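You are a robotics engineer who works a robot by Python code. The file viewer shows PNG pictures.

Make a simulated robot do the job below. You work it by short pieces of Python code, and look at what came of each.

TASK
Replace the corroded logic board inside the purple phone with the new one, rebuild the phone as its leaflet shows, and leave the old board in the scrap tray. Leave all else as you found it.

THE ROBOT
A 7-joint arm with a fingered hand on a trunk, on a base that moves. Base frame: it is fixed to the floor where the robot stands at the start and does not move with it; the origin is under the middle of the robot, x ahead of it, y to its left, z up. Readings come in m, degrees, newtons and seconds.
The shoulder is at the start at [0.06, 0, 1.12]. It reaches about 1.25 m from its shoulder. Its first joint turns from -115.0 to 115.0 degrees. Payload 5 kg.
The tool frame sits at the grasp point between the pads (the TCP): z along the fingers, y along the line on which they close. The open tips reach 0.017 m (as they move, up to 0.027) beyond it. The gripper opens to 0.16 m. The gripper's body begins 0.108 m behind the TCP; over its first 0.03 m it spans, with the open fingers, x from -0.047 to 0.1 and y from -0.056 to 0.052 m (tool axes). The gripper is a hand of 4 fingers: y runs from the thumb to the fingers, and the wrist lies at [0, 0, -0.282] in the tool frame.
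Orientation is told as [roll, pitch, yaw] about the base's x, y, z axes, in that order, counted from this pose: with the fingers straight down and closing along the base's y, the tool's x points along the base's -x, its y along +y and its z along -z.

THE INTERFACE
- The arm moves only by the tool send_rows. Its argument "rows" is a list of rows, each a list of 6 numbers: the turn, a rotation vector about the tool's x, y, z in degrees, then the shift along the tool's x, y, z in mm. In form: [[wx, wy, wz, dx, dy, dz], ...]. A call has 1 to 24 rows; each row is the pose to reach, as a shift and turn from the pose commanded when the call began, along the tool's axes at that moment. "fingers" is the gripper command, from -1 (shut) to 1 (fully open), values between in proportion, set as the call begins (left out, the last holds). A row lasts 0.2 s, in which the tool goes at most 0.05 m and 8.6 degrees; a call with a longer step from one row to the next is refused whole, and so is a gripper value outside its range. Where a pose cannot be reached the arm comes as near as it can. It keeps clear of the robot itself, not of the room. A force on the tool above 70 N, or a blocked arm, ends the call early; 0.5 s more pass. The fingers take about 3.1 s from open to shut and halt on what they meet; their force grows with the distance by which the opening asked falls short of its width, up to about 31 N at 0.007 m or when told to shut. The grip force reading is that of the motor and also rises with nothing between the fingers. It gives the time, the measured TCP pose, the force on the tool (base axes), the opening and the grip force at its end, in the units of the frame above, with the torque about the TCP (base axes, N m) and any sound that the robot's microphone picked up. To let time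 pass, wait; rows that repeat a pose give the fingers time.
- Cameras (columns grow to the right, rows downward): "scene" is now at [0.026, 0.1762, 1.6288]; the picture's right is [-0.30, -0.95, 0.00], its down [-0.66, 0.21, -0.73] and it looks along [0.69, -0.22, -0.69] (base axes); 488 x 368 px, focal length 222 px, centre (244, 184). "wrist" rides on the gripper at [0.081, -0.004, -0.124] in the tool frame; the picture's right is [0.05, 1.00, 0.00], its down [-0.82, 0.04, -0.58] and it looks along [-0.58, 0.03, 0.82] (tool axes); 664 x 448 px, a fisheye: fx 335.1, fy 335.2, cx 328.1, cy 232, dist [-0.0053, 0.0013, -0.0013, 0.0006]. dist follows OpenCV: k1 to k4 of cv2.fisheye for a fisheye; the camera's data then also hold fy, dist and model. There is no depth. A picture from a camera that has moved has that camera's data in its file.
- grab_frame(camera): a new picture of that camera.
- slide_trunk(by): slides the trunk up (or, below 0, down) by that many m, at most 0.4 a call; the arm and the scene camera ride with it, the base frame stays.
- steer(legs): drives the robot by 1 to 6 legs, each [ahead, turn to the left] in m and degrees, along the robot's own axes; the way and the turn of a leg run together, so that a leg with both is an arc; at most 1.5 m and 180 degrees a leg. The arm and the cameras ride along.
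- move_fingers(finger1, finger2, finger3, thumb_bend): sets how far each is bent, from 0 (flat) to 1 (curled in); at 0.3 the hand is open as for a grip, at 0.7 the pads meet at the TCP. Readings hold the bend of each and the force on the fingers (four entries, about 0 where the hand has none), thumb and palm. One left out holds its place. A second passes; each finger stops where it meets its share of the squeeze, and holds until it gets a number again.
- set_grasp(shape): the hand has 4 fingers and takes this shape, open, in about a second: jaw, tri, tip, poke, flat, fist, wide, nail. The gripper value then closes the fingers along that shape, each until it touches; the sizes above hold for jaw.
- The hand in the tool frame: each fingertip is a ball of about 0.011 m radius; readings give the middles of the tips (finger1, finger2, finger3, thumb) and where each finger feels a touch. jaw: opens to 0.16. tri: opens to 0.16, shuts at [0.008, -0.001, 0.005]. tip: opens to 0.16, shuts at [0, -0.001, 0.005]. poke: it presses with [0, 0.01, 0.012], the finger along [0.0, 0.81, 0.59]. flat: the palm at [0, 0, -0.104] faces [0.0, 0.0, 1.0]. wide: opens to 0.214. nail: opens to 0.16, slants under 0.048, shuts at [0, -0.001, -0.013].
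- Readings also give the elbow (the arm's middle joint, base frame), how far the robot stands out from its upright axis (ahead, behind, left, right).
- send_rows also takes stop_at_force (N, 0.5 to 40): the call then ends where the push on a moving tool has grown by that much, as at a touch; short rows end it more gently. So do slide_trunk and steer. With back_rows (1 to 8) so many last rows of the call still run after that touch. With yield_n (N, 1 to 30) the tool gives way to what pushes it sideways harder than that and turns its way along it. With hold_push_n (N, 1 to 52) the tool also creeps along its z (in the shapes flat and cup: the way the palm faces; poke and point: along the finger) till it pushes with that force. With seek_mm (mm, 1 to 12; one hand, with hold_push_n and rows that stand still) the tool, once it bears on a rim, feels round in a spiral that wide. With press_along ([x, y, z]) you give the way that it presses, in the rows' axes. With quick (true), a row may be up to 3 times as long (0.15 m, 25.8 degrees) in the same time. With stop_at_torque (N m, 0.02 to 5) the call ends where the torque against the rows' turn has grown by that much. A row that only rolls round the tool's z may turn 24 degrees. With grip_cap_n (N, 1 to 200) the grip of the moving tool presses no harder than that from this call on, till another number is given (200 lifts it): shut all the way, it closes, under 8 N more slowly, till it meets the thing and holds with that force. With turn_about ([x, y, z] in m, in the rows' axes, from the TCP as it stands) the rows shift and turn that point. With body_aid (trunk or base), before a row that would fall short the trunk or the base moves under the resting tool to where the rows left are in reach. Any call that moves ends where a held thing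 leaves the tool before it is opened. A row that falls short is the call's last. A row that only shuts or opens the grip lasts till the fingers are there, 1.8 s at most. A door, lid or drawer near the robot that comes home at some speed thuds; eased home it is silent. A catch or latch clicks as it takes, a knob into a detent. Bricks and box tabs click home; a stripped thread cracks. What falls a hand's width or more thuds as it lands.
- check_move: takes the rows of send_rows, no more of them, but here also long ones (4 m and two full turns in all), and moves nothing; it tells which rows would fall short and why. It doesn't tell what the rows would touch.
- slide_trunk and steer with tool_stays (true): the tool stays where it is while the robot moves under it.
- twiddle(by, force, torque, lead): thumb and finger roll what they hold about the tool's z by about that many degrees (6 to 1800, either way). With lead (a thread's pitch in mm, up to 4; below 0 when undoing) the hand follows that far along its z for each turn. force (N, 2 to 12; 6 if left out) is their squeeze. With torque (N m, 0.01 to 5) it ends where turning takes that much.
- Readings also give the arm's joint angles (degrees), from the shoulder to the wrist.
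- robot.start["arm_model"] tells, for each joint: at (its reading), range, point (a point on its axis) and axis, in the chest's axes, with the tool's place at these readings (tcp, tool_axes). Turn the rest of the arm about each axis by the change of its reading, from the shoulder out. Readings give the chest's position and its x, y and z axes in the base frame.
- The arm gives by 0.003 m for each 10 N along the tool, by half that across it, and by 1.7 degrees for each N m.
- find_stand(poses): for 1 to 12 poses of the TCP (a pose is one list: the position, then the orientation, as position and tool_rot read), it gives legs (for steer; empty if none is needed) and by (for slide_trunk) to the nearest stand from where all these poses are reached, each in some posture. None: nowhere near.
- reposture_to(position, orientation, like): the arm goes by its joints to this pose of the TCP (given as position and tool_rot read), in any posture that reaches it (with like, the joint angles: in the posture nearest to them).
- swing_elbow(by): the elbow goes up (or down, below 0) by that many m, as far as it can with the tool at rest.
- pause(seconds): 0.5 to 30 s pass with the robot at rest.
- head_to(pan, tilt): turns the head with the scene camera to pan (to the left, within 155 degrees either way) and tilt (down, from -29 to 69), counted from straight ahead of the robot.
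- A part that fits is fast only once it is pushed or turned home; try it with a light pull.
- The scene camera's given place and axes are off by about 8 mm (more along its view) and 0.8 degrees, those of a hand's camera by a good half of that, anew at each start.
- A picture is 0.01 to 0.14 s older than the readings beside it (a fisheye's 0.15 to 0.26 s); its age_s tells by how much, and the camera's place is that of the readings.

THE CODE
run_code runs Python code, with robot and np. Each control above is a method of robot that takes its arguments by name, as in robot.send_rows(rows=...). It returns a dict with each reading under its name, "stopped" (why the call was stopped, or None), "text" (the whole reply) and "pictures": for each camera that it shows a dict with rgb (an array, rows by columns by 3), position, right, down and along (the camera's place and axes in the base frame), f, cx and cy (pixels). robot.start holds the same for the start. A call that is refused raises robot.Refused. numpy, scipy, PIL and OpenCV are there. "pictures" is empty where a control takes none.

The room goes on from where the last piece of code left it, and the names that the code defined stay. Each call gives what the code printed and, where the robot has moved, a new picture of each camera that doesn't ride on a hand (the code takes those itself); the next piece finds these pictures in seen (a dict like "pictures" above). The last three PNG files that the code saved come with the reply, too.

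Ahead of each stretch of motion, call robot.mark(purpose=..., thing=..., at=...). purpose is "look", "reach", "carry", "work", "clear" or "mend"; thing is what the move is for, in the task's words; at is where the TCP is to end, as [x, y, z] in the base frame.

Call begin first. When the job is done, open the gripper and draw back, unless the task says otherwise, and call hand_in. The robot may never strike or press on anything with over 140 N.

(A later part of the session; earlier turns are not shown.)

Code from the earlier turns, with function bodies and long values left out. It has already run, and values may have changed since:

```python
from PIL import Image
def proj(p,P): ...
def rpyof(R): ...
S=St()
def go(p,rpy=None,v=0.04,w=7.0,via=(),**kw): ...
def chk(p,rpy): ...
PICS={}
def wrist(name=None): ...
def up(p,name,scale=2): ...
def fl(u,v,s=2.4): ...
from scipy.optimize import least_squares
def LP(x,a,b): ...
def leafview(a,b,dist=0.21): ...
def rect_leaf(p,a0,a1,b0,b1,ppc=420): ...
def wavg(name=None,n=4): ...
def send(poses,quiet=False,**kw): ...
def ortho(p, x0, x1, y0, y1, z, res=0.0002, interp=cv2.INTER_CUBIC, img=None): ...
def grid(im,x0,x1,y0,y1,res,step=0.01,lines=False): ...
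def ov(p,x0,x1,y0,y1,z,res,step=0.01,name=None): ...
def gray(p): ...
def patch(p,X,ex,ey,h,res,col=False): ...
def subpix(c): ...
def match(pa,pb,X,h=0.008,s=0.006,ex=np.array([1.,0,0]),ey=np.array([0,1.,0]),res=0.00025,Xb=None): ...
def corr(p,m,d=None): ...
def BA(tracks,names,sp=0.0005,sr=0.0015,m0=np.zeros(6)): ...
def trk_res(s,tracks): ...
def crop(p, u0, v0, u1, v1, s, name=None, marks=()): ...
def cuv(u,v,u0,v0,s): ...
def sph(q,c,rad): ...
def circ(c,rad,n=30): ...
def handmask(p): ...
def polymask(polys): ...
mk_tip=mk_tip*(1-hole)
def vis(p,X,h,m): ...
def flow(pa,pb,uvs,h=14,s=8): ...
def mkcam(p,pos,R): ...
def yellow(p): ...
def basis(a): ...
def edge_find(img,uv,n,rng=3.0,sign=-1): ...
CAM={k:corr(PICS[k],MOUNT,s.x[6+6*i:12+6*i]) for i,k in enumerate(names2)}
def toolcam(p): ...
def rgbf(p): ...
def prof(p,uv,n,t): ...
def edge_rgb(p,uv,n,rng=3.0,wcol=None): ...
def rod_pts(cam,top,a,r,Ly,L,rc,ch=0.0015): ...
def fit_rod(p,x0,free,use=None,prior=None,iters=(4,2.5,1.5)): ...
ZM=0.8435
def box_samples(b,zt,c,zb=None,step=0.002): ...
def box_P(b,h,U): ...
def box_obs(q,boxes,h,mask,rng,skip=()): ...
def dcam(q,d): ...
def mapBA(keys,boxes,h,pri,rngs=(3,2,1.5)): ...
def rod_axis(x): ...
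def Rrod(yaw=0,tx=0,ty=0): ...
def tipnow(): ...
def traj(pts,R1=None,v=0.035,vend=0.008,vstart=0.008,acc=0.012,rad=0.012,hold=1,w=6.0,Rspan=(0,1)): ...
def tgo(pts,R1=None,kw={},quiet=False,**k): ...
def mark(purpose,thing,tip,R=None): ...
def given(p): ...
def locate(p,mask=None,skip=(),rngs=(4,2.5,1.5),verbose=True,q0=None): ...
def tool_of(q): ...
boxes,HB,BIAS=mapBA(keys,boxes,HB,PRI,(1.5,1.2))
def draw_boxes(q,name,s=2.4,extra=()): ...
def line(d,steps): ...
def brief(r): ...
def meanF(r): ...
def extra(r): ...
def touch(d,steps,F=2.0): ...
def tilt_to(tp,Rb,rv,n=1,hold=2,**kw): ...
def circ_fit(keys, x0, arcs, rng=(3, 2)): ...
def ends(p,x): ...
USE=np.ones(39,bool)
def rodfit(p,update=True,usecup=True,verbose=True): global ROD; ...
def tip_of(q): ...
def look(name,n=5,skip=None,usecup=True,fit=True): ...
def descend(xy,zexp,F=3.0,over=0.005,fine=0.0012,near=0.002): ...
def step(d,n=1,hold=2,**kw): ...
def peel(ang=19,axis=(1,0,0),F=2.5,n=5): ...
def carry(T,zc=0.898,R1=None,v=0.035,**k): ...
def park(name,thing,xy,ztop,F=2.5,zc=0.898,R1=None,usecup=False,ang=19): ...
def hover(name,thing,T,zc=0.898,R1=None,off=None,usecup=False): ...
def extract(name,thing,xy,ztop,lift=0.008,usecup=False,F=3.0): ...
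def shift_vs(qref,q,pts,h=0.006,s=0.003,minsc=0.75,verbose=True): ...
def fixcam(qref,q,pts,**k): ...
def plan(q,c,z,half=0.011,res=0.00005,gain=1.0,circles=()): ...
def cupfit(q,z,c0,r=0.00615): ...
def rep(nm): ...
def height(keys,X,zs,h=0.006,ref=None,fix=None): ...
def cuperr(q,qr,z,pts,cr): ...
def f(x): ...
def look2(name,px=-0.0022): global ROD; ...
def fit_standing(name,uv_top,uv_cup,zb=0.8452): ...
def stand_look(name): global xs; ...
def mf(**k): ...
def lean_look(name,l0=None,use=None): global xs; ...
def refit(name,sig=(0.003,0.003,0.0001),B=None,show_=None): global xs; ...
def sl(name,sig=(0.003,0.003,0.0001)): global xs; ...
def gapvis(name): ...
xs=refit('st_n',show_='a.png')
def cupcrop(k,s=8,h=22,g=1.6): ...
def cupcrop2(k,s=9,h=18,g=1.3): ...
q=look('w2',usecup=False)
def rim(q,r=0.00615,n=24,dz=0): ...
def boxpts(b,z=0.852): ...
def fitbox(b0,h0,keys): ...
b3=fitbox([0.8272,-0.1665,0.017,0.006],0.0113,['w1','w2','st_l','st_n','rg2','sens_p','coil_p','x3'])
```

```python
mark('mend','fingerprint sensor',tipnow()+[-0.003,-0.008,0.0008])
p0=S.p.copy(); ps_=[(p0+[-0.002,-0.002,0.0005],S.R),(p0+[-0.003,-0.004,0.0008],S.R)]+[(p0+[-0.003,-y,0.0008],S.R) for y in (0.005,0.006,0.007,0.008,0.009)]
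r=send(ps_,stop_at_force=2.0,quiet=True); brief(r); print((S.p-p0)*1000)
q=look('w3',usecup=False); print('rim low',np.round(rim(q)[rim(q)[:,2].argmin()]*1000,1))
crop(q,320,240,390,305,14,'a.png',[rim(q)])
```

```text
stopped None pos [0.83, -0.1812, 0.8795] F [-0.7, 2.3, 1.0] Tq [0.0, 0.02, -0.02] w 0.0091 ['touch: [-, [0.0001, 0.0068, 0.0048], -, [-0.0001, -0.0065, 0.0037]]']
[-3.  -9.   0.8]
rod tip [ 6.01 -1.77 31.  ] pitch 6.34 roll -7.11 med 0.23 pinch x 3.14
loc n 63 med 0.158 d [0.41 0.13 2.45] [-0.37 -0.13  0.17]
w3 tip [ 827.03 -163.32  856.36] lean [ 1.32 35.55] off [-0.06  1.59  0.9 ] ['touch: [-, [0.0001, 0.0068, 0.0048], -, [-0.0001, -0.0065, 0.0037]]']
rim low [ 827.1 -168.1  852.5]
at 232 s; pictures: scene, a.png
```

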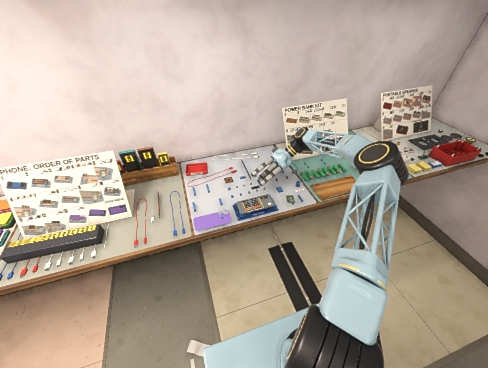

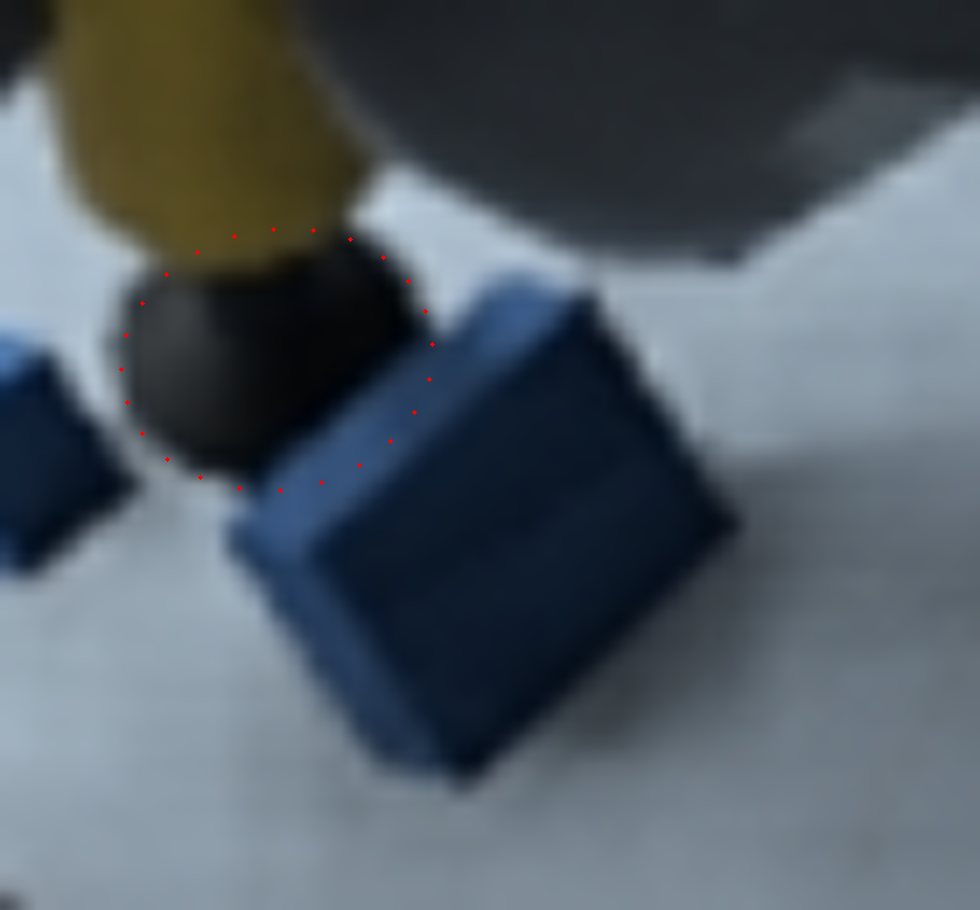

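```python
ims=[]
def scr(d,name):
    r=step(d,1,2); p=wavg(name,3); im=crop(p,320,235,385,300,7); im=np.clip(im*1.5,0,255).astype(np.uint8); ims.append(im); return meanF(r)
F=scr([0,0,0.0005],'w4')
F=scr([0,-0.0007 if F[1]<3.2 else 0,0.0005],'w5')
F=scr([0,-0.0007 if F[1]<3.2 else 0,0.0005],'w6')
Image.fromarray(np.hstack(ims)).save('a.png')
```

```text
tip [ 827.1 -164.9  856. ] F [-0.41  1.15  0.19] Tq [0.03, 0.03, -0.01] grip 31.1 []
tip [ 827.1 -165.6  856.5] F [-0.87  2.79 -1.21] Tq [0.04, 0.06, 0.01] grip 31.1 []
tip [ 827.1 -166.3  857. ] F [-0.22  2.64 -1.66] Tq [0.06, -0.02, -0.01] grip 30.9 []
at 234 s; pictures: scene, a.png
```

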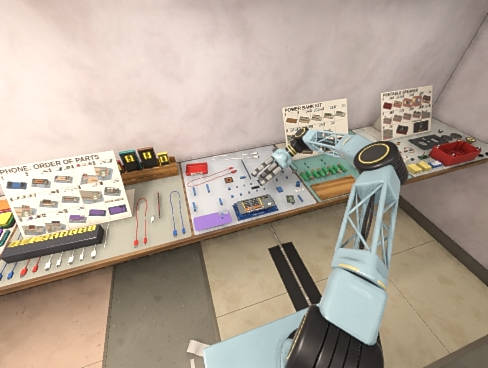

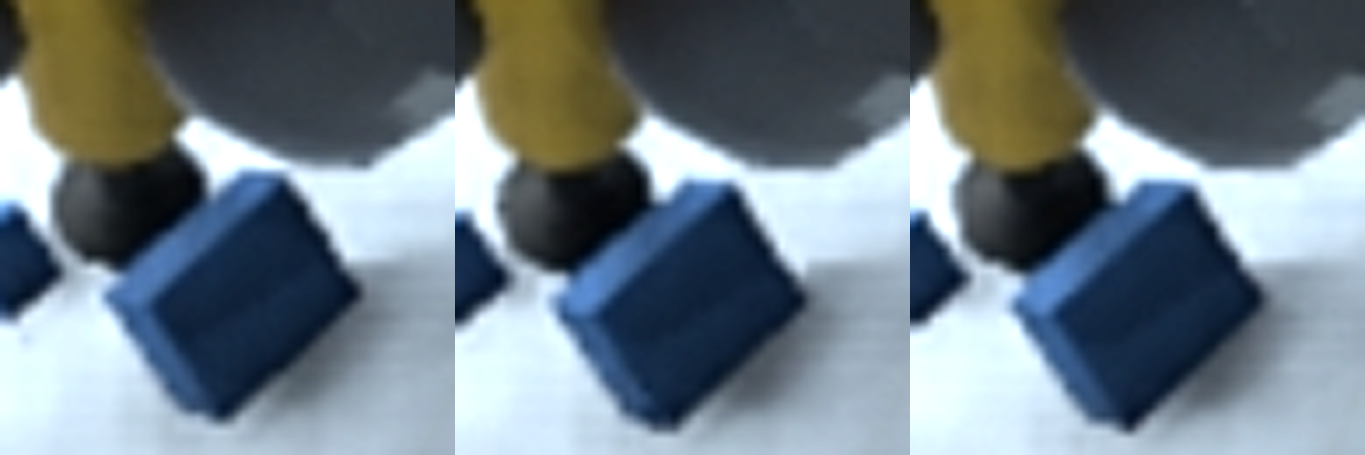

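```python
ims=[]
for i in range(4):
    F0=F; F=scr([0,-0.0008 if F[1]<4.0 else -0.0002,0.0005],'w%d'%(7+i))
    if F[1]<0.5*F0[1]: break
Image.fromarray(np.hstack(ims)).save('a.png')
```

```text
tip [ 827.1 -167.1  857.5] F [-0.11  2.62 -1.89] Tq [0.04, 0.03, 0.02] grip 31.3 []
tip [ 827.1 -167.9  858. ] F [-0.53  4.69 -3.61] Tq [0.09, 0.01, 0.03] grip 30.8 []
tip [ 827.1 -168.1  858.5] F [-0.19  4.47 -3.62] Tq [0.06, 0.01, 0.01] grip 31.5 []
tip [ 827.1 -168.3  859. ] F [-0.35  3.62 -2.32] Tq [0.08, 0.01, -0.03] grip 31.1 []
at 237 s; pictures: scene, a.png
```

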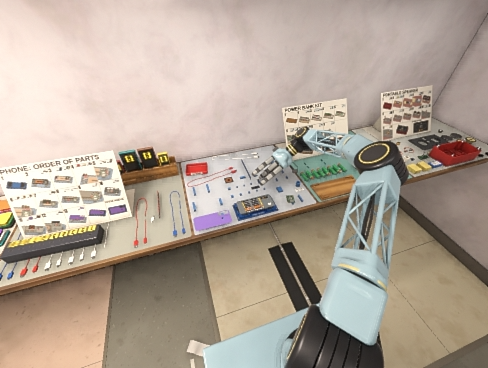

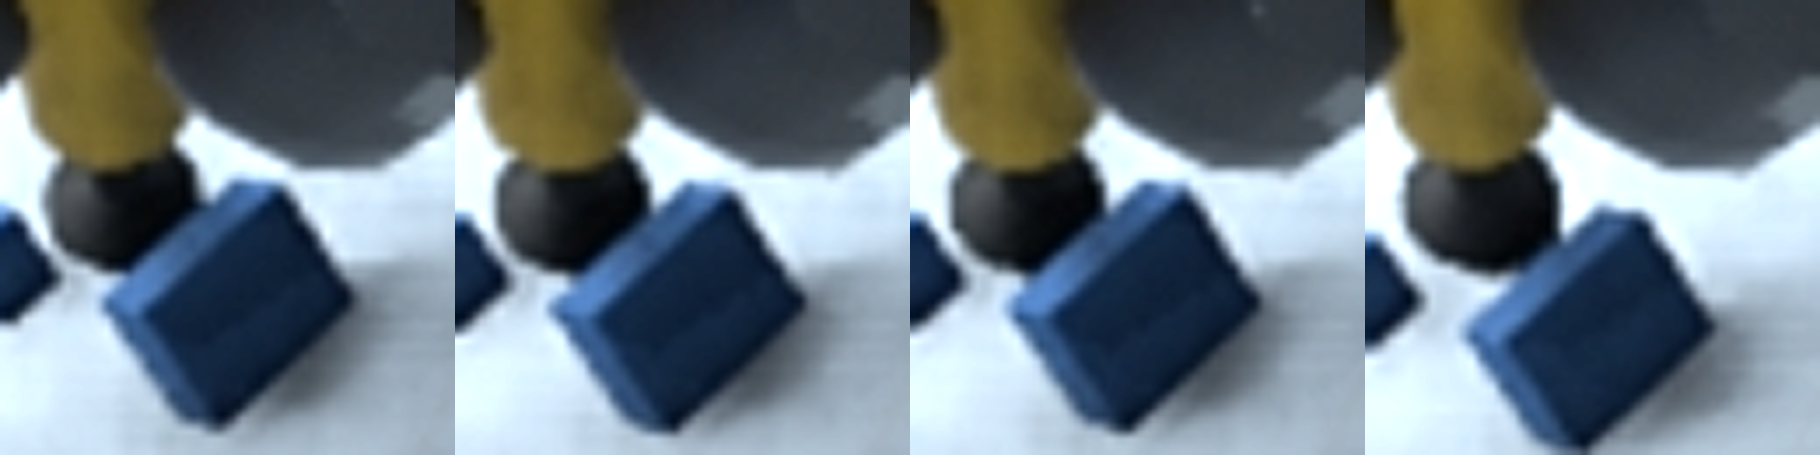

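```python
ims=[]
for i in range(4):
    F0=F; F=scr([0,-0.0009,0.0001],'w%d'%(11+i))
    if F[1]<0.4*F0[1] or np.linalg.norm(F)>11: break
Image.fromarray(np.hstack(ims)).save('a.png')
```

```text
tip [ 827.1 -169.2  859.1] F [ 0.48  3.36 -1.59] Tq [0.09, -0.01, 0.0] grip 31.2 []
tip [ 827.1 -170.1  859.2] F [-0.64  4.49 -0.61] Tq [0.13, -0.01, 0.04] grip 30.9 []
tip [ 827.1 -171.   859.3] F [-0.7   4.03 -0.7 ] Tq [0.13, -0.01, 0.02] grip 31.5 []
tip [ 827.1 -171.9  859.4] F [-0.14  5.17 -1.54] Tq [0.08, 0.0, 0.0] grip 31.2 []
at 240 s; pictures: scene, a.png
```

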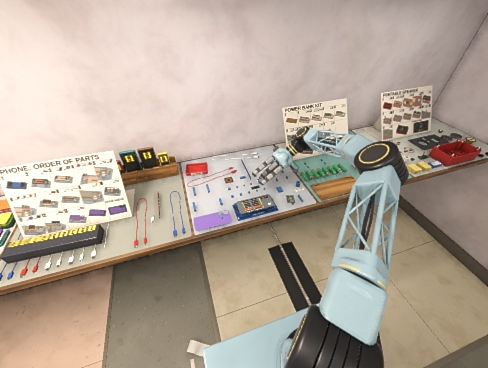

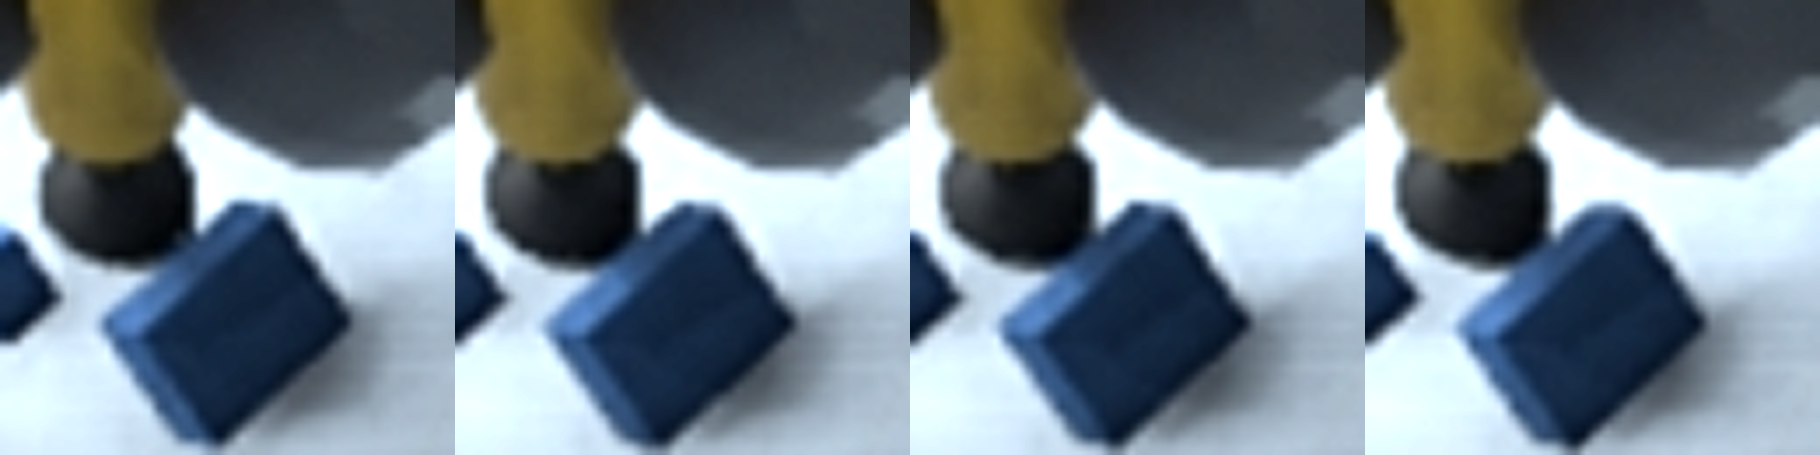

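```python
ims=[]
for i in range(4):
    F0=F; F=scr([0,-0.0003,0.0005],'w%d'%(15+i))
    if F[1]<0.4*F0[1] or np.linalg.norm(F)>11: break
Image.fromarray(np.hstack(ims)).save('a.png')
```

```text
tip [ 827.1 -172.2  859.9] F [ 0.21  0.68 -0.18] Tq [0.05, 0.0, -0.01] grip 31.0 []
at 240 s; pictures: scene, a.png
```

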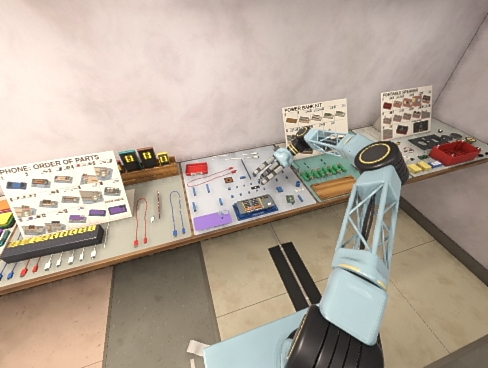

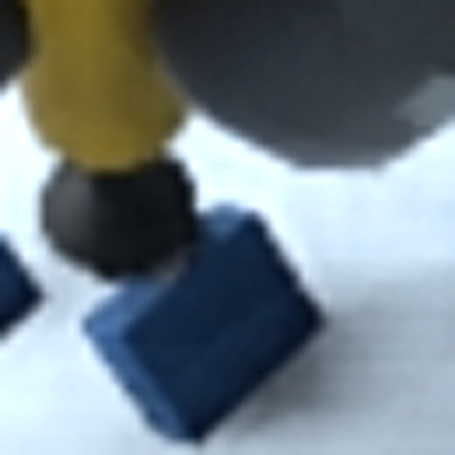

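```python
q=look('w16',usecup=True); R_=rim(q); print('rim low',np.round(R_[R_[:,2].argmin()]*1000,1))
a=crop(q,320,240,380,295,14,None,[boxpts(b3,ZM+b3[4])]); b=np.clip(crop(q,320,240,380,295,14)*2.2,0,255).astype(np.uint8)
Image.fromarray(np.hstack([a,b])).save('a.png')
ks=['k4','k5','k6','k7','k8','x1','x2','x3','p0','p1']
ims=[cupcrop(k,9,18,2.0) for k in ks]; Image.fromarray(np.vstack([np.hstack(ims[i:i+5]) for i in range(0,10,5)])).save('b.png')
```

```text
rod tip [ 5.59 -0.26 31.75] pitch 5.71 roll -3.20 med 0.24 pinch x 2.92
loc n 205 med 0.158 d [0.05 2.73 1.49] [ 0.18 -0.04  0.02]
w16 tip [ 825.52 -167.8   862.29] lean [-0.69 38.4 ] off [-0.89  2.9   1.9 ] ['touch: [-, [0.0, 0.0071, 0.0044], -, [0.0003, -0.007, 0.0044]]']
rim low [ 825.5 -172.4  858.2]
at 240 s; pictures: a.png, b.png
```

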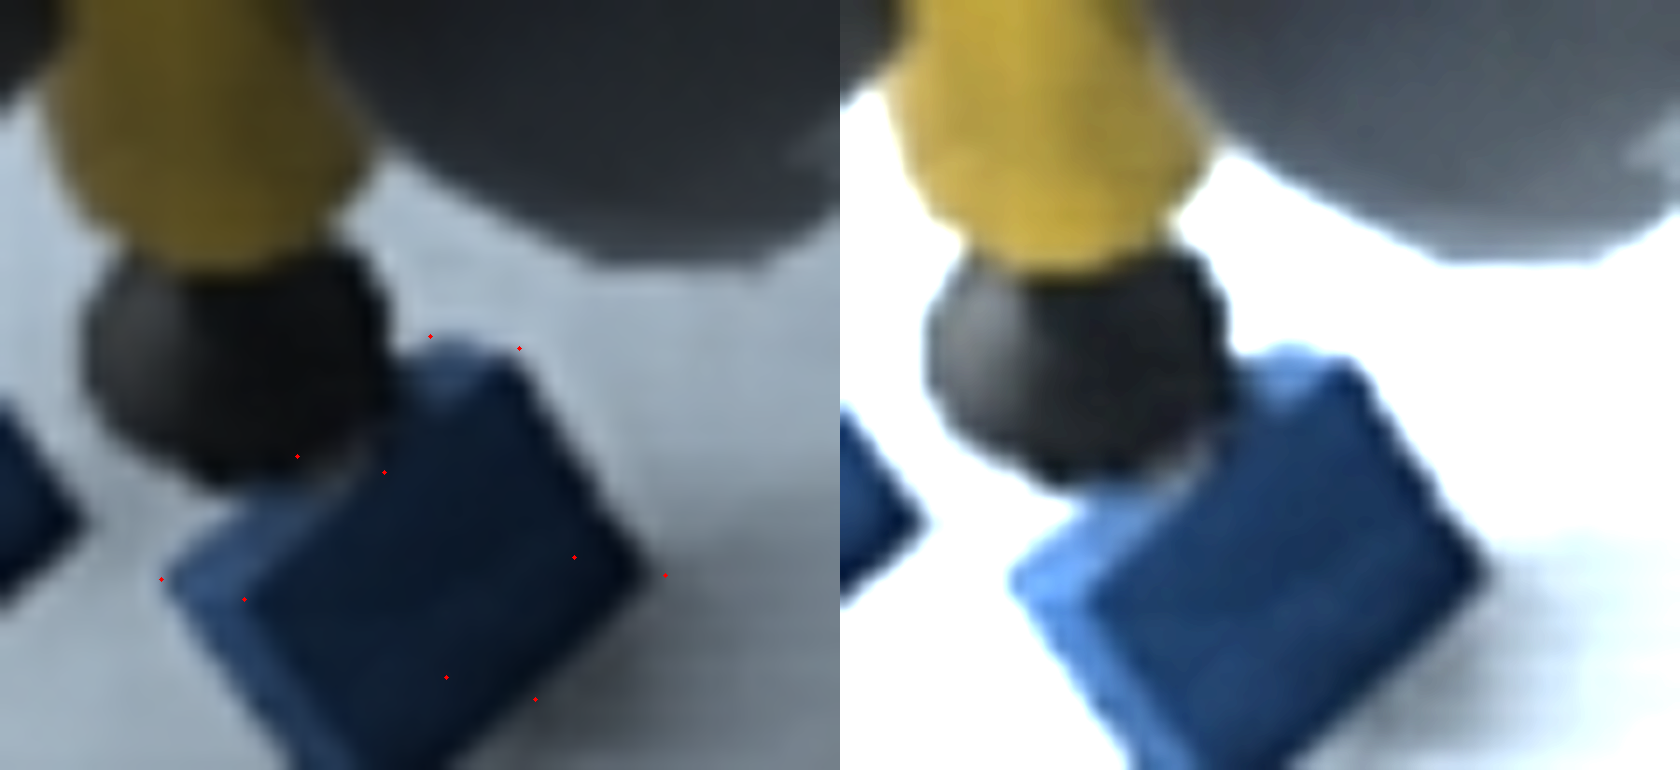

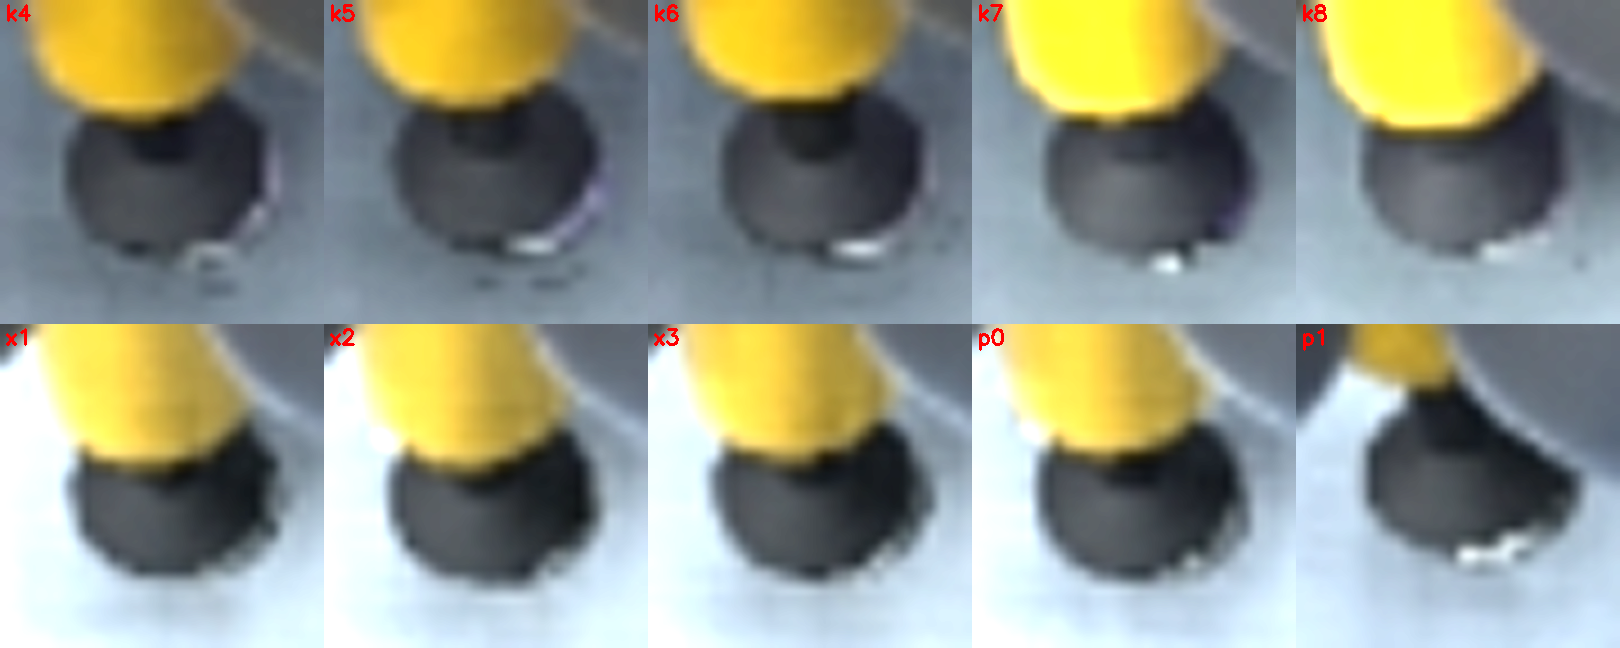

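```python
a=np.clip(crop(PICS['w16'],50,290,220,448,7)*1.7,0,255).astype(np.uint8); Image.fromarray(a).save('a.png')
ov(CAM['d1'],0.60,0.735,-0.20,0.02,0.8756,0.00014,name='b.png')
up(PICS['m2'],'c.png',2.2)
```

```text
at 240 s; pictures: a.png, b.png, c.png
```

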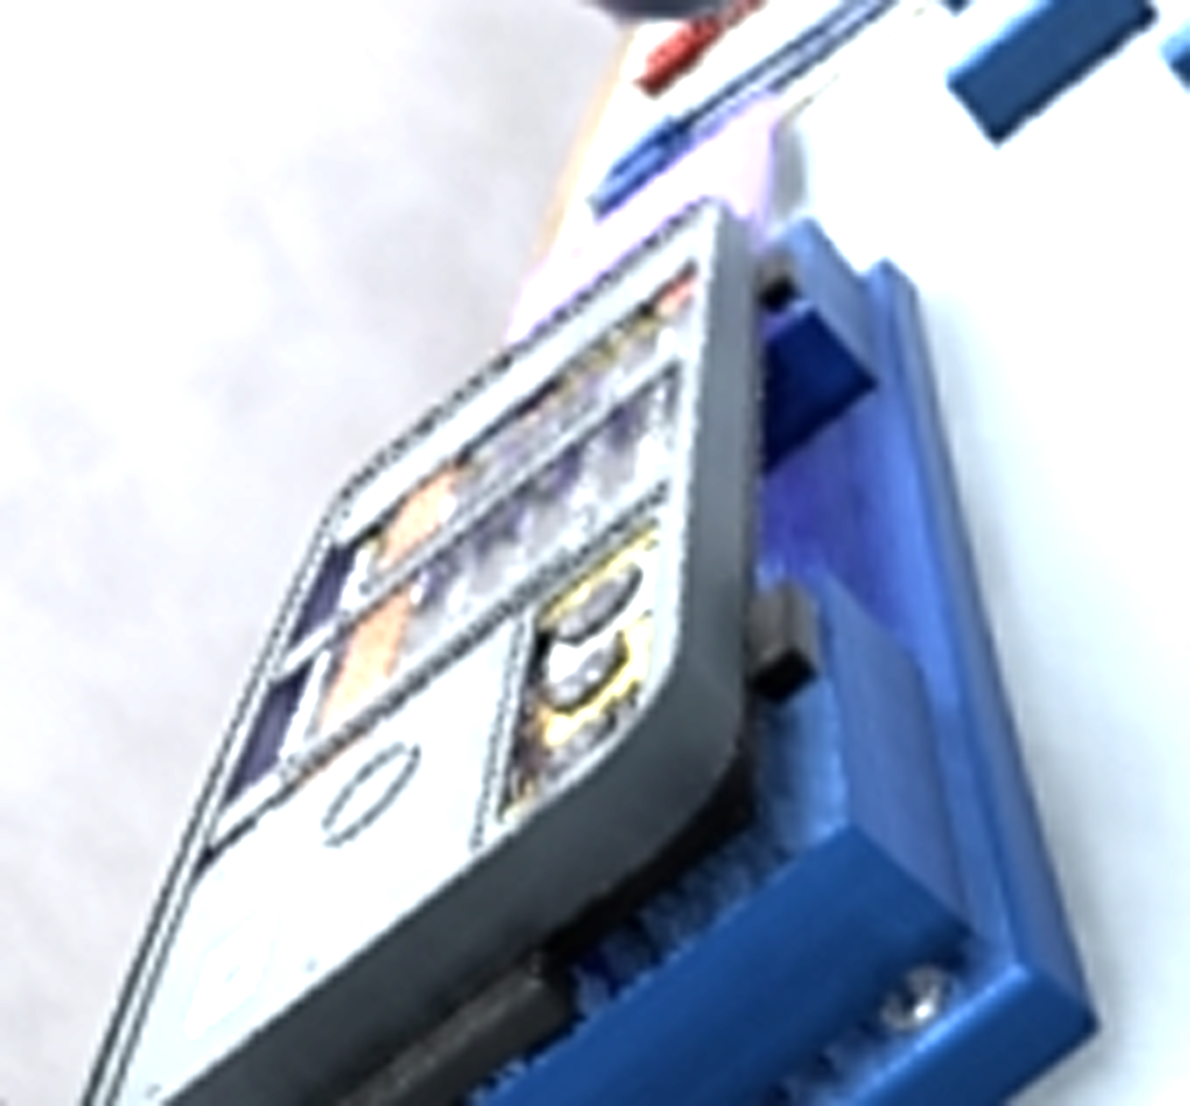

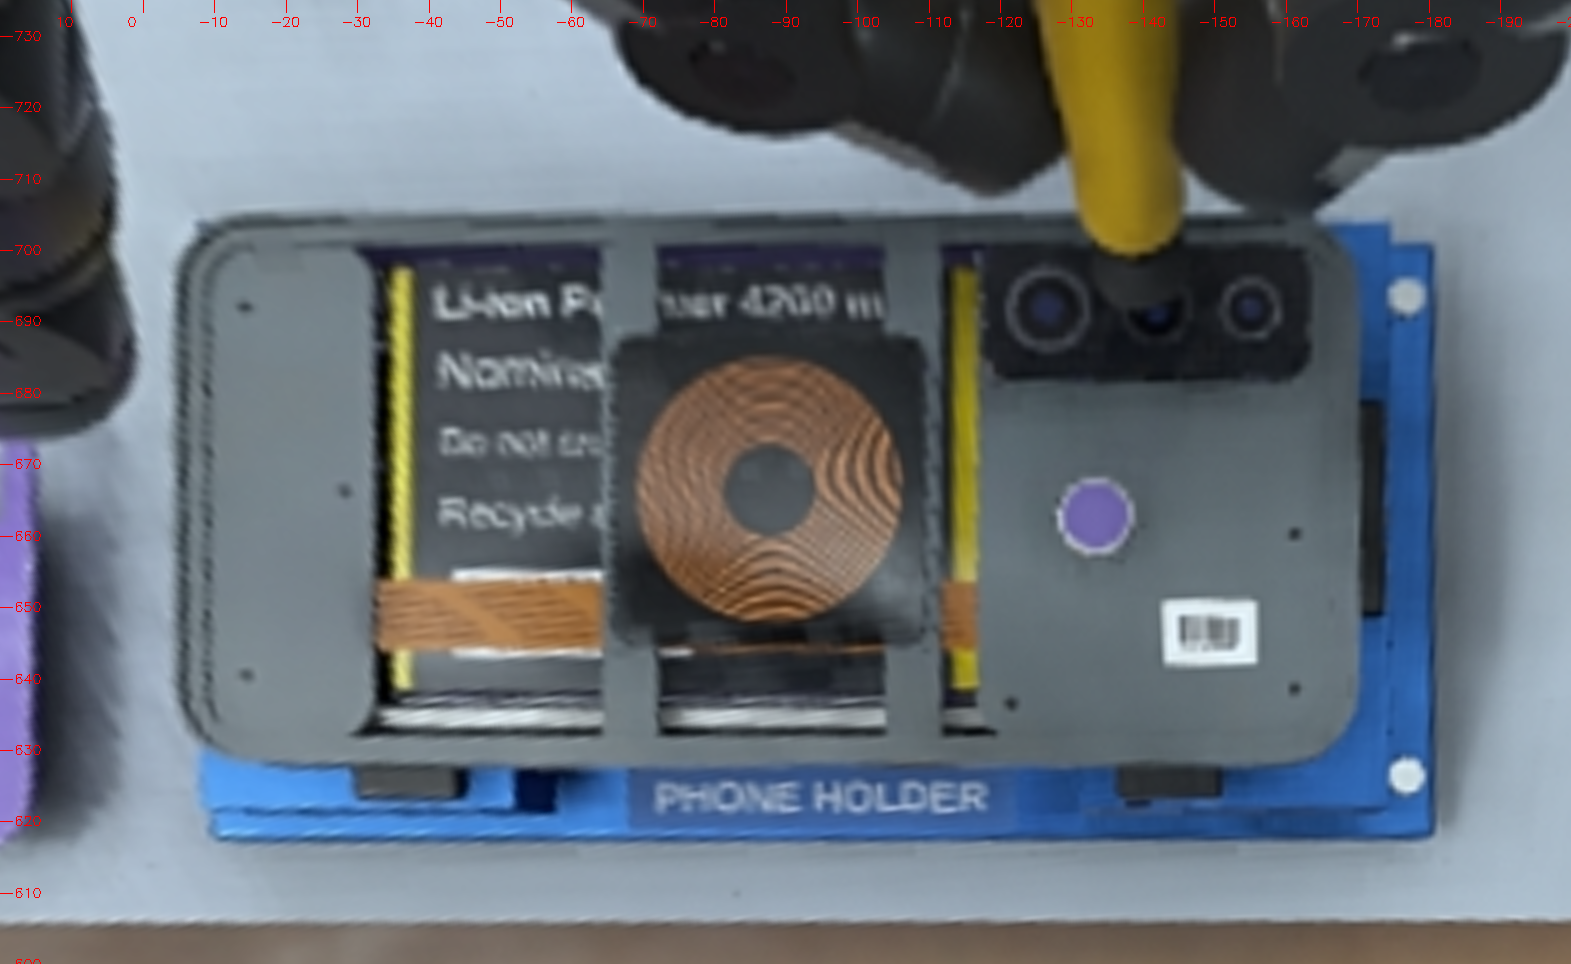

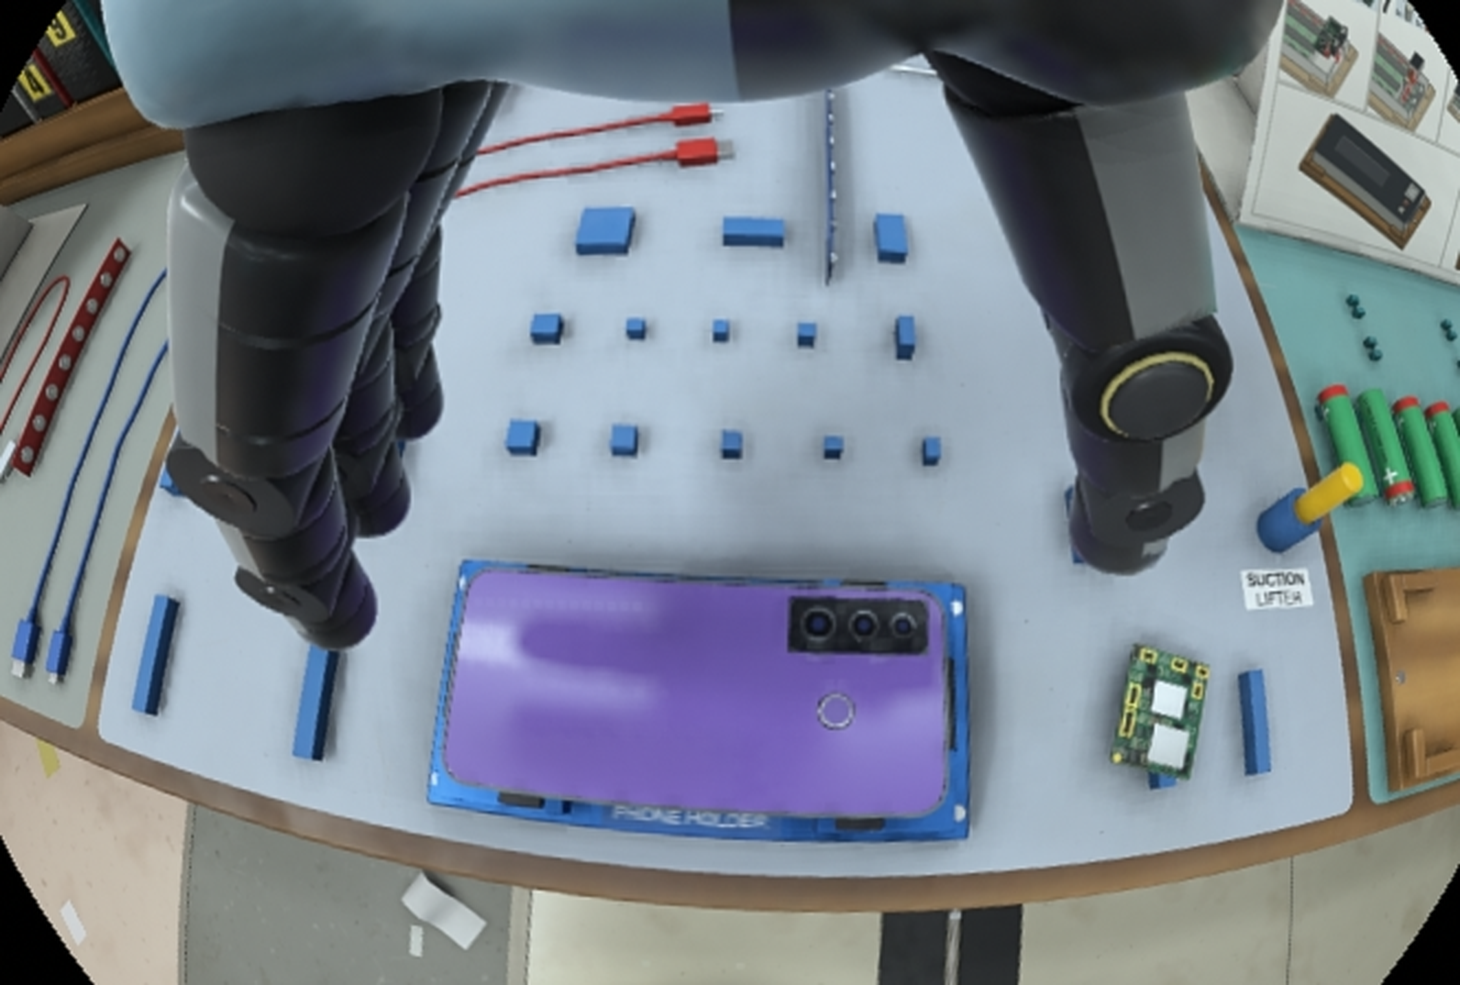

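```python
S.tip=np.array([0.0052,-0.0007,0.0325])
R1=Rrod(0,0,25); print(rpyof(R1))
S.off=np.array([-0.002,0.0004,0.0022])
T=np.array([0.8284,-0.1226,0.8595]); mark('carry','fingerprint sensor',T,R1)
t0=tipnow(); tgo([t0+[0,0.004,0.006],T-S.off+[0,-0.008,0.006],T-S.off],R1,quiet=True,hold=3,w=7.5,Rspan=(0.05,0.95)); brief(S.last)
q=look('v1',usecup=False); crop(q,290,220,390,310,10,'a.png',[rim(q),boxpts(boxes[7],0.8522)])
```

```text
[ 3.1259 19.3142 -0.1674]
stopped None pos [0.8466, -0.1219, 0.8863] F [0.1, -0.4, 0.3] Tq [-0.01, 0.05, 0.02] w 0.0087 ['mean force: [0.5, 0.13, 0.1]', 'touch: [-, [-0.0003, 0.0062, 0.0053], -, [-0.0003, -0.0067, 0.0036]]']
rod tip [ 5.59 -0.57 31.5 ] pitch 5.40 roll -3.62 med 0.15 pinch x 3.09
loc n 281 med 0.174 d [-2.26  0.09  0.42] [-0.18 -0.18  0.18]
v1 tip [ 827.91 -122.21  858.4 ] lean [-23.95  -0.6 ] off [-2.45  0.72  0.02] ['touch: [-, [-0.0003, 0.0062, 0.0053], -, [-0.0003, -0.0067, 0.0036]]']
at 244 s; pictures: scene, a.png
```

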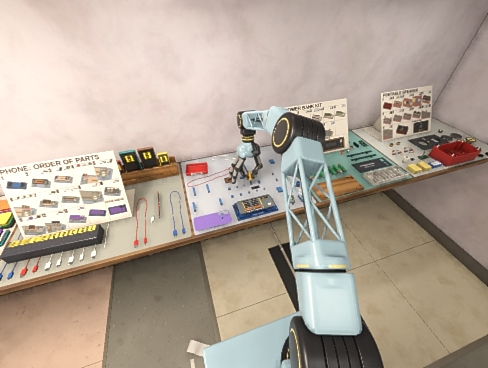

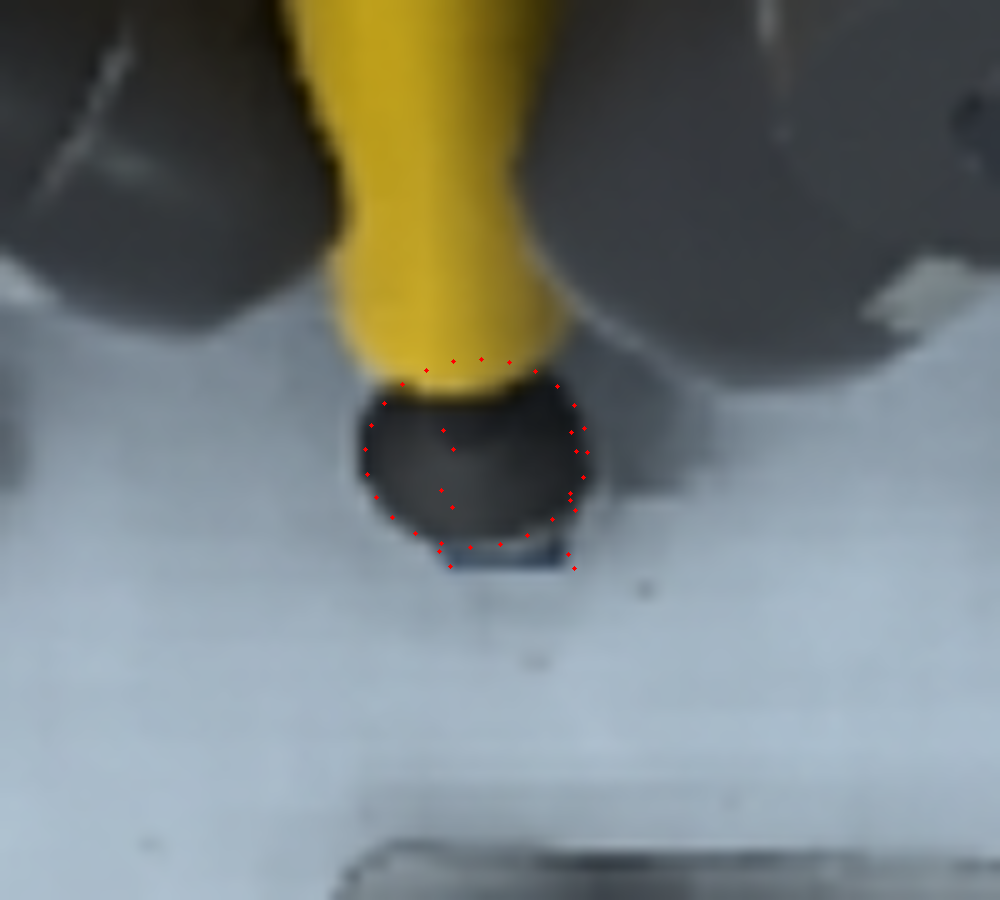

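```python
mark('carry','fingerprint sensor',[0.8282,-0.1226,0.8535])
r=descend((0.8282,-0.1226),0.8545,F=2.0,over=0.004,fine=0.0008)
r=step([0,0,-0.0006],1,2)
q=look('v2',usecup=False); crop(q,290,220,390,310,10,'a.png',[boxpts(boxes[7],0.8522)])
```

```text
descend: stopped in row 4:  of 9 tip [ 830.7 -123.3  856.2] F [1.0, 0.4, 0.4] 31.1 []
tip [ 830.7 -123.3  855.6] F [1.31 0.24 0.9 ] Tq [-0.01, -0.03, -0.01] grip 31.1 []
rod tip [ 4.8  -0.4  31.93] pitch 4.56 roll -3.91 med 0.09 pinch x 2.66
loc n 281 med 0.195 d [-1.53 -1.14  0.81] [-0.15 -0.17  0.22]
v2 tip [ 828.71 -122.34  856.55] lean [-23.14  -0.84] off [-2.54  0.79  1.57] ['touch: [-, [0.0, 0.0062, 0.0054], -, [-0.0009, -0.0058, 0.0037]]']
at 246 s; pictures: scene, a.png
```

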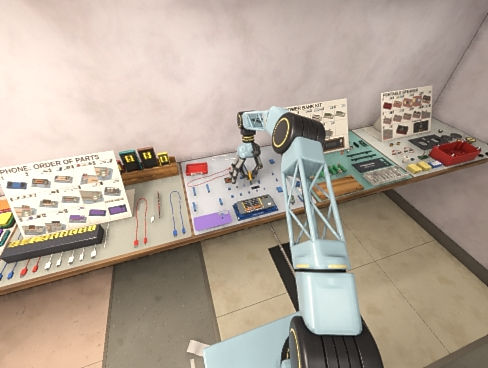

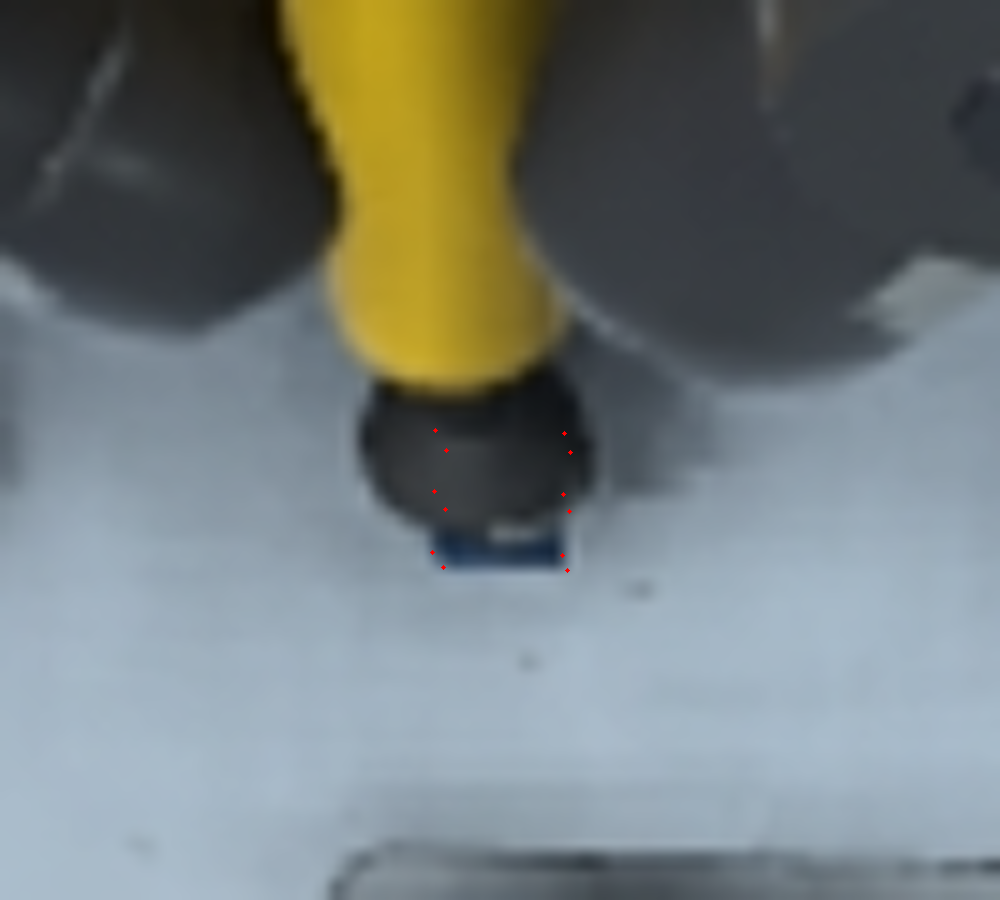

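```python
ims=[]
def vs(d,name):
    r=step(d,2,2); q=look(name,usecup=False); im=crop(q,315,245,365,290,10,None); ims.append(np.clip(im*1.5,0,255).astype(np.uint8)); return meanF(r)
F=vs([-0.0008,0,-0.0016],'v3'); F=vs([-0.0012,0,-0.0006],'v4')
Image.fromarray(np.hstack(ims)).save('a.png')
```

```text
tip [ 830.5 -123.1  853.4] F [2.35 0.26 4.3 ] Tq [0.0, -0.02, -0.01] grip 30.5 []
rod tip [ 4.86 -0.62 31.49] pitch 4.55 roll -4.33 med 0.11 pinch x 2.75
loc n 281 med 0.196 d [-1.19 -1.15  0.88] [-0.13 -0.11  0.22]
v3 tip [ 828.87 -122.32  856.73] lean [-23.11  -1.3 ] off [-1.68  1.05  2.93] ['touch: [-, [-0.0001, 0.0062, 0.0046], -, [0.0003, -0.0063, 0.0033]]']
tip [ 829.3 -123.4  853.2] F [ 2.15 -0.13  4.37] Tq [0.03, -0.02, 0.0] grip 30.7 []
rod tip [ 4.36 -0.56 31.67] pitch 3.68 roll -4.26 med 0.18 pinch x 2.65
loc n 282 med 0.162 d [-2.01 -0.99 -0.35] [-0.18 -0.18  0.21]
v4 tip [ 827.81 -122.59  855.81] lean [-22.28  -1.21] off [-1.94  0.71  2.93] ['touch: [-, [0.0003, 0.0061, 0.0048], -, [-0.0004, -0.0057, 0.0042]]']
at 248 s; pictures: scene, a.png
```

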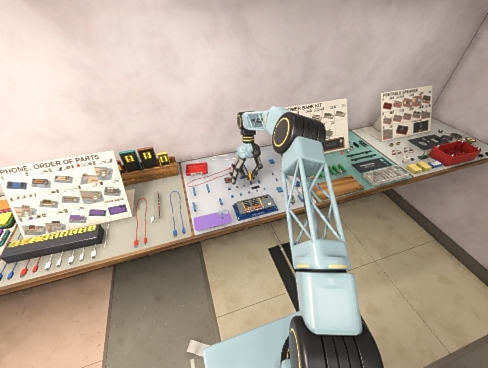

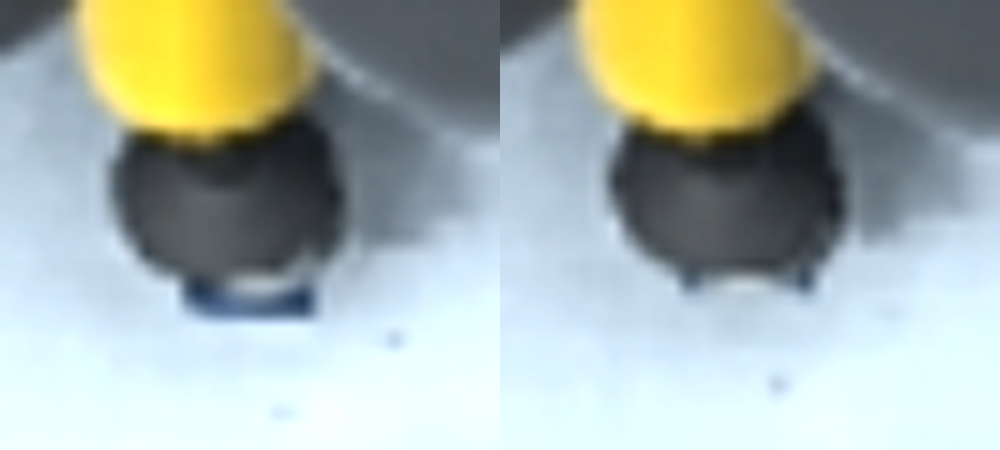

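```python
for k in ['lens_c','lens_p','coil_c','coil_p','sens_c','sens_p','x1','x4','x5','s3','s5','z1','h2','u0','u1','rg2','w1','v1','v2','v4']:
    q=CAM.get(k); p=PICS[k]
    if q is None or 'rod' not in p: print(k,'-'); continue
    use=USE.copy(); use[28:]=False
    x,ff,_=fit_rod(p,p['rod'],(0,1,2,3,4),use=use,prior=lambda y:np.array([(y[2]-p['rod'][2])/0.005]),iters=(2,1.5))
    a=rod_axis(x); tip=x[:3]+a*x[7]; pt,Rt=tool_of(q)
    print(k,'stored',np.round(p['tip']*1000,1),np.round(q['tipw']*1000,1),'free',np.round(tip*1000,1),np.round((pt+Rt@tip)*1000,1))
```

```text
lens_c stored [ 5.7 -1.3 36.7] [ 691.4 -141.4  878.2] free [ 5.4 -1.3 37.6] [ 691.7 -141.3  877.3]
lens_p stored [ 5.9 -1.7 36.8] [ 798.3 -139.5  846.3] free [ 5.9 -1.7 36.7] [ 798.3 -139.5  846.4]
coil_c stored [ 2.2 -1.7 34.9] [666.9 -87.6 877.2] free [ 2.4 -1.7 34.3] [666.7 -87.7 877.8]
coil_p stored [ 2.4 -1.6 34.2] [886.8 -22.3 853.8] free [ 2.7 -1.6 33.5] [886.6 -22.4 854.5]
sens_c stored [ 2.4 -1.9 34.8] [ 662.9 -131.3  876.8] free [ 2.4 -1.9 34.8] [ 662.9 -131.3  876.9]
sens_p stored [ 2.  -1.7 35.1] [797.4 -91.4 844.8] free [ 1.8 -1.7 35.7] [797.6 -91.3 844.2]
x1 stored [ 1.8 -1.4 34.7] [796.9 -90.8 847. ] free [ 2.  -1.4 34.3] [796.8 -91.  847.3]
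x4 stored [ 2.1 -1.5 34.8] [797.2 -90.5 852.1] free [ 1.9 -1.5 35.3] [797.4 -90.3 851.7]
x5 stored [ 2.3 -1.3 34.7] [797.  -90.6 845.3] free [ 2.4 -1.4 34.3] [796.9 -90.7 845.6]
s3 stored [ 1.6 -0.2 35.7] [ 663.3 -132.7  876.6] free [ 1.4 -0.2 36.1] [ 663.5 -132.6  876.2]
s5 stored [ 1.7 -0.4 35.3] [ 663.3 -132.7  878.5] free [ 1.6 -0.4 35.5] [ 663.4 -132.7  878.2]
z1 stored [ 2.  -1.7 34.2] [ 663.  -131.9  876.7] free [ 2.2 -1.7 33.7] [ 662.8 -132.   877.2]
h2 stored [ 2.   0.1 34.9] [675.5 -96.3 873.8] free [ 1.8  0.1 35.5] [675.7 -96.2 873.3]
u0 -
u1 -
rg2 stored [ 5.6 -0.9 31.9] [804.9 -39.4 854.9] free [ 6.  -1.  30.6] [804.2 -39.4 856. ]
w1 stored [ 5.7 -0.7 31.3] [ 824.2 -161.9  858.4] free [ 5.8 -0.7 30.8] [ 824.  -162.   858.9]
v1 stored [ 5.6 -0.6 31.5] [ 827.9 -122.2  858.4] free [ 5.7 -0.6 31. ] [ 828.  -122.2  858.9]
v2 stored [ 4.8 -0.4 31.9] [ 828.7 -122.3  856.6] free [ 4.8 -0.4 32. ] [ 828.7 -122.3  856.4]
v4 stored [ 4.4 -0.6 31.7] [ 827.8 -122.6  855.8] free [ 4.4 -0.6 31.6] [ 827.8 -122.6  855.9]
at 248 s; pictures: none, as the robot has not moved
```

```python
keys=['w1','w2','w16','st_l','st_n','rg2','sens_p','coil_p','x3','lens_p','v1']
BX={}
for i in (4,5,6,7,8,9,10,11,12,0,2):
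    print(i,end=' '); BX[i]=fitbox(boxes[i],HB,keys)
for k in ('st_n','st_l','st_h','u4'):
    p=PICS[k]; q=CAM[k]; pt,Rt=tool_of(q)
    if k=='st_n':
        use=np.ones(39,bool); use[28:]=False
        x,ff,_=fit_rod(p,xs,(0,1,2,3,4),use=use,prior=lambda y:np.array([(y[2]-xs[2])/0.005]),iters=(2,1.5)); a=rod_axis(x); tip=x[:3]+a*x[7]; print(k,tip*1000,(pt+Rt@tip)*1000,np.round(ff,1))
```

```text
4 [826.87  -5.97  10.85  12.75   8.53] 102 0.1963554994058624
5 [826.79 -47.69   5.92   7.84   8.53] 62 0.16541296931911867
6 [826.74 -85.69   6.21   6.42   8.59] 42 0.17105956490706994
7 [ 826.78 -123.56    7.34    7.32    8.68] 93 0.15986332245183235
8 [770.55  -5.86  12.28  11.77   8.67] 204 0.13117280524065816
9 [770.53 -49.62  10.42   9.77   8.63] 154 0.15288270626513278
10 [ 770.98 -174.95    8.71    5.89    8.69] 105 0.1631049095619302
11 [770.45 -93.52   8.2    7.91   8.84] 115 0.2193593510669104
12 [ 770.96 -134.38    5.81    6.91    8.75] 80 0.15921400864681487
0 [ 889.08 -165.45   25.89   13.74    8.61] 69 0.12649464649696024
2 [888.26 -97.86  11.81  29.72   8.62] 150 0.2267725779707797
st_n [ 5.7541 -0.4005 33.2906] [804.6594 -39.0158 846.7661] [-0.4 -0.   0.4  0.3 -0.1 -0.2 -0.2 -0.3  0.1  0.2  0.2 -0.2 -0.1 -0.1 -0.3  nan  0.5 -0.   nan  nan  nan  0.7 -0.1 -0.3 -0.  -0.   0.4  0.   nan
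  nan  nan  nan  nan  nan  nan  nan  nan  nan  nan]
at 248 s; pictures: none, as the robot has not moved
```

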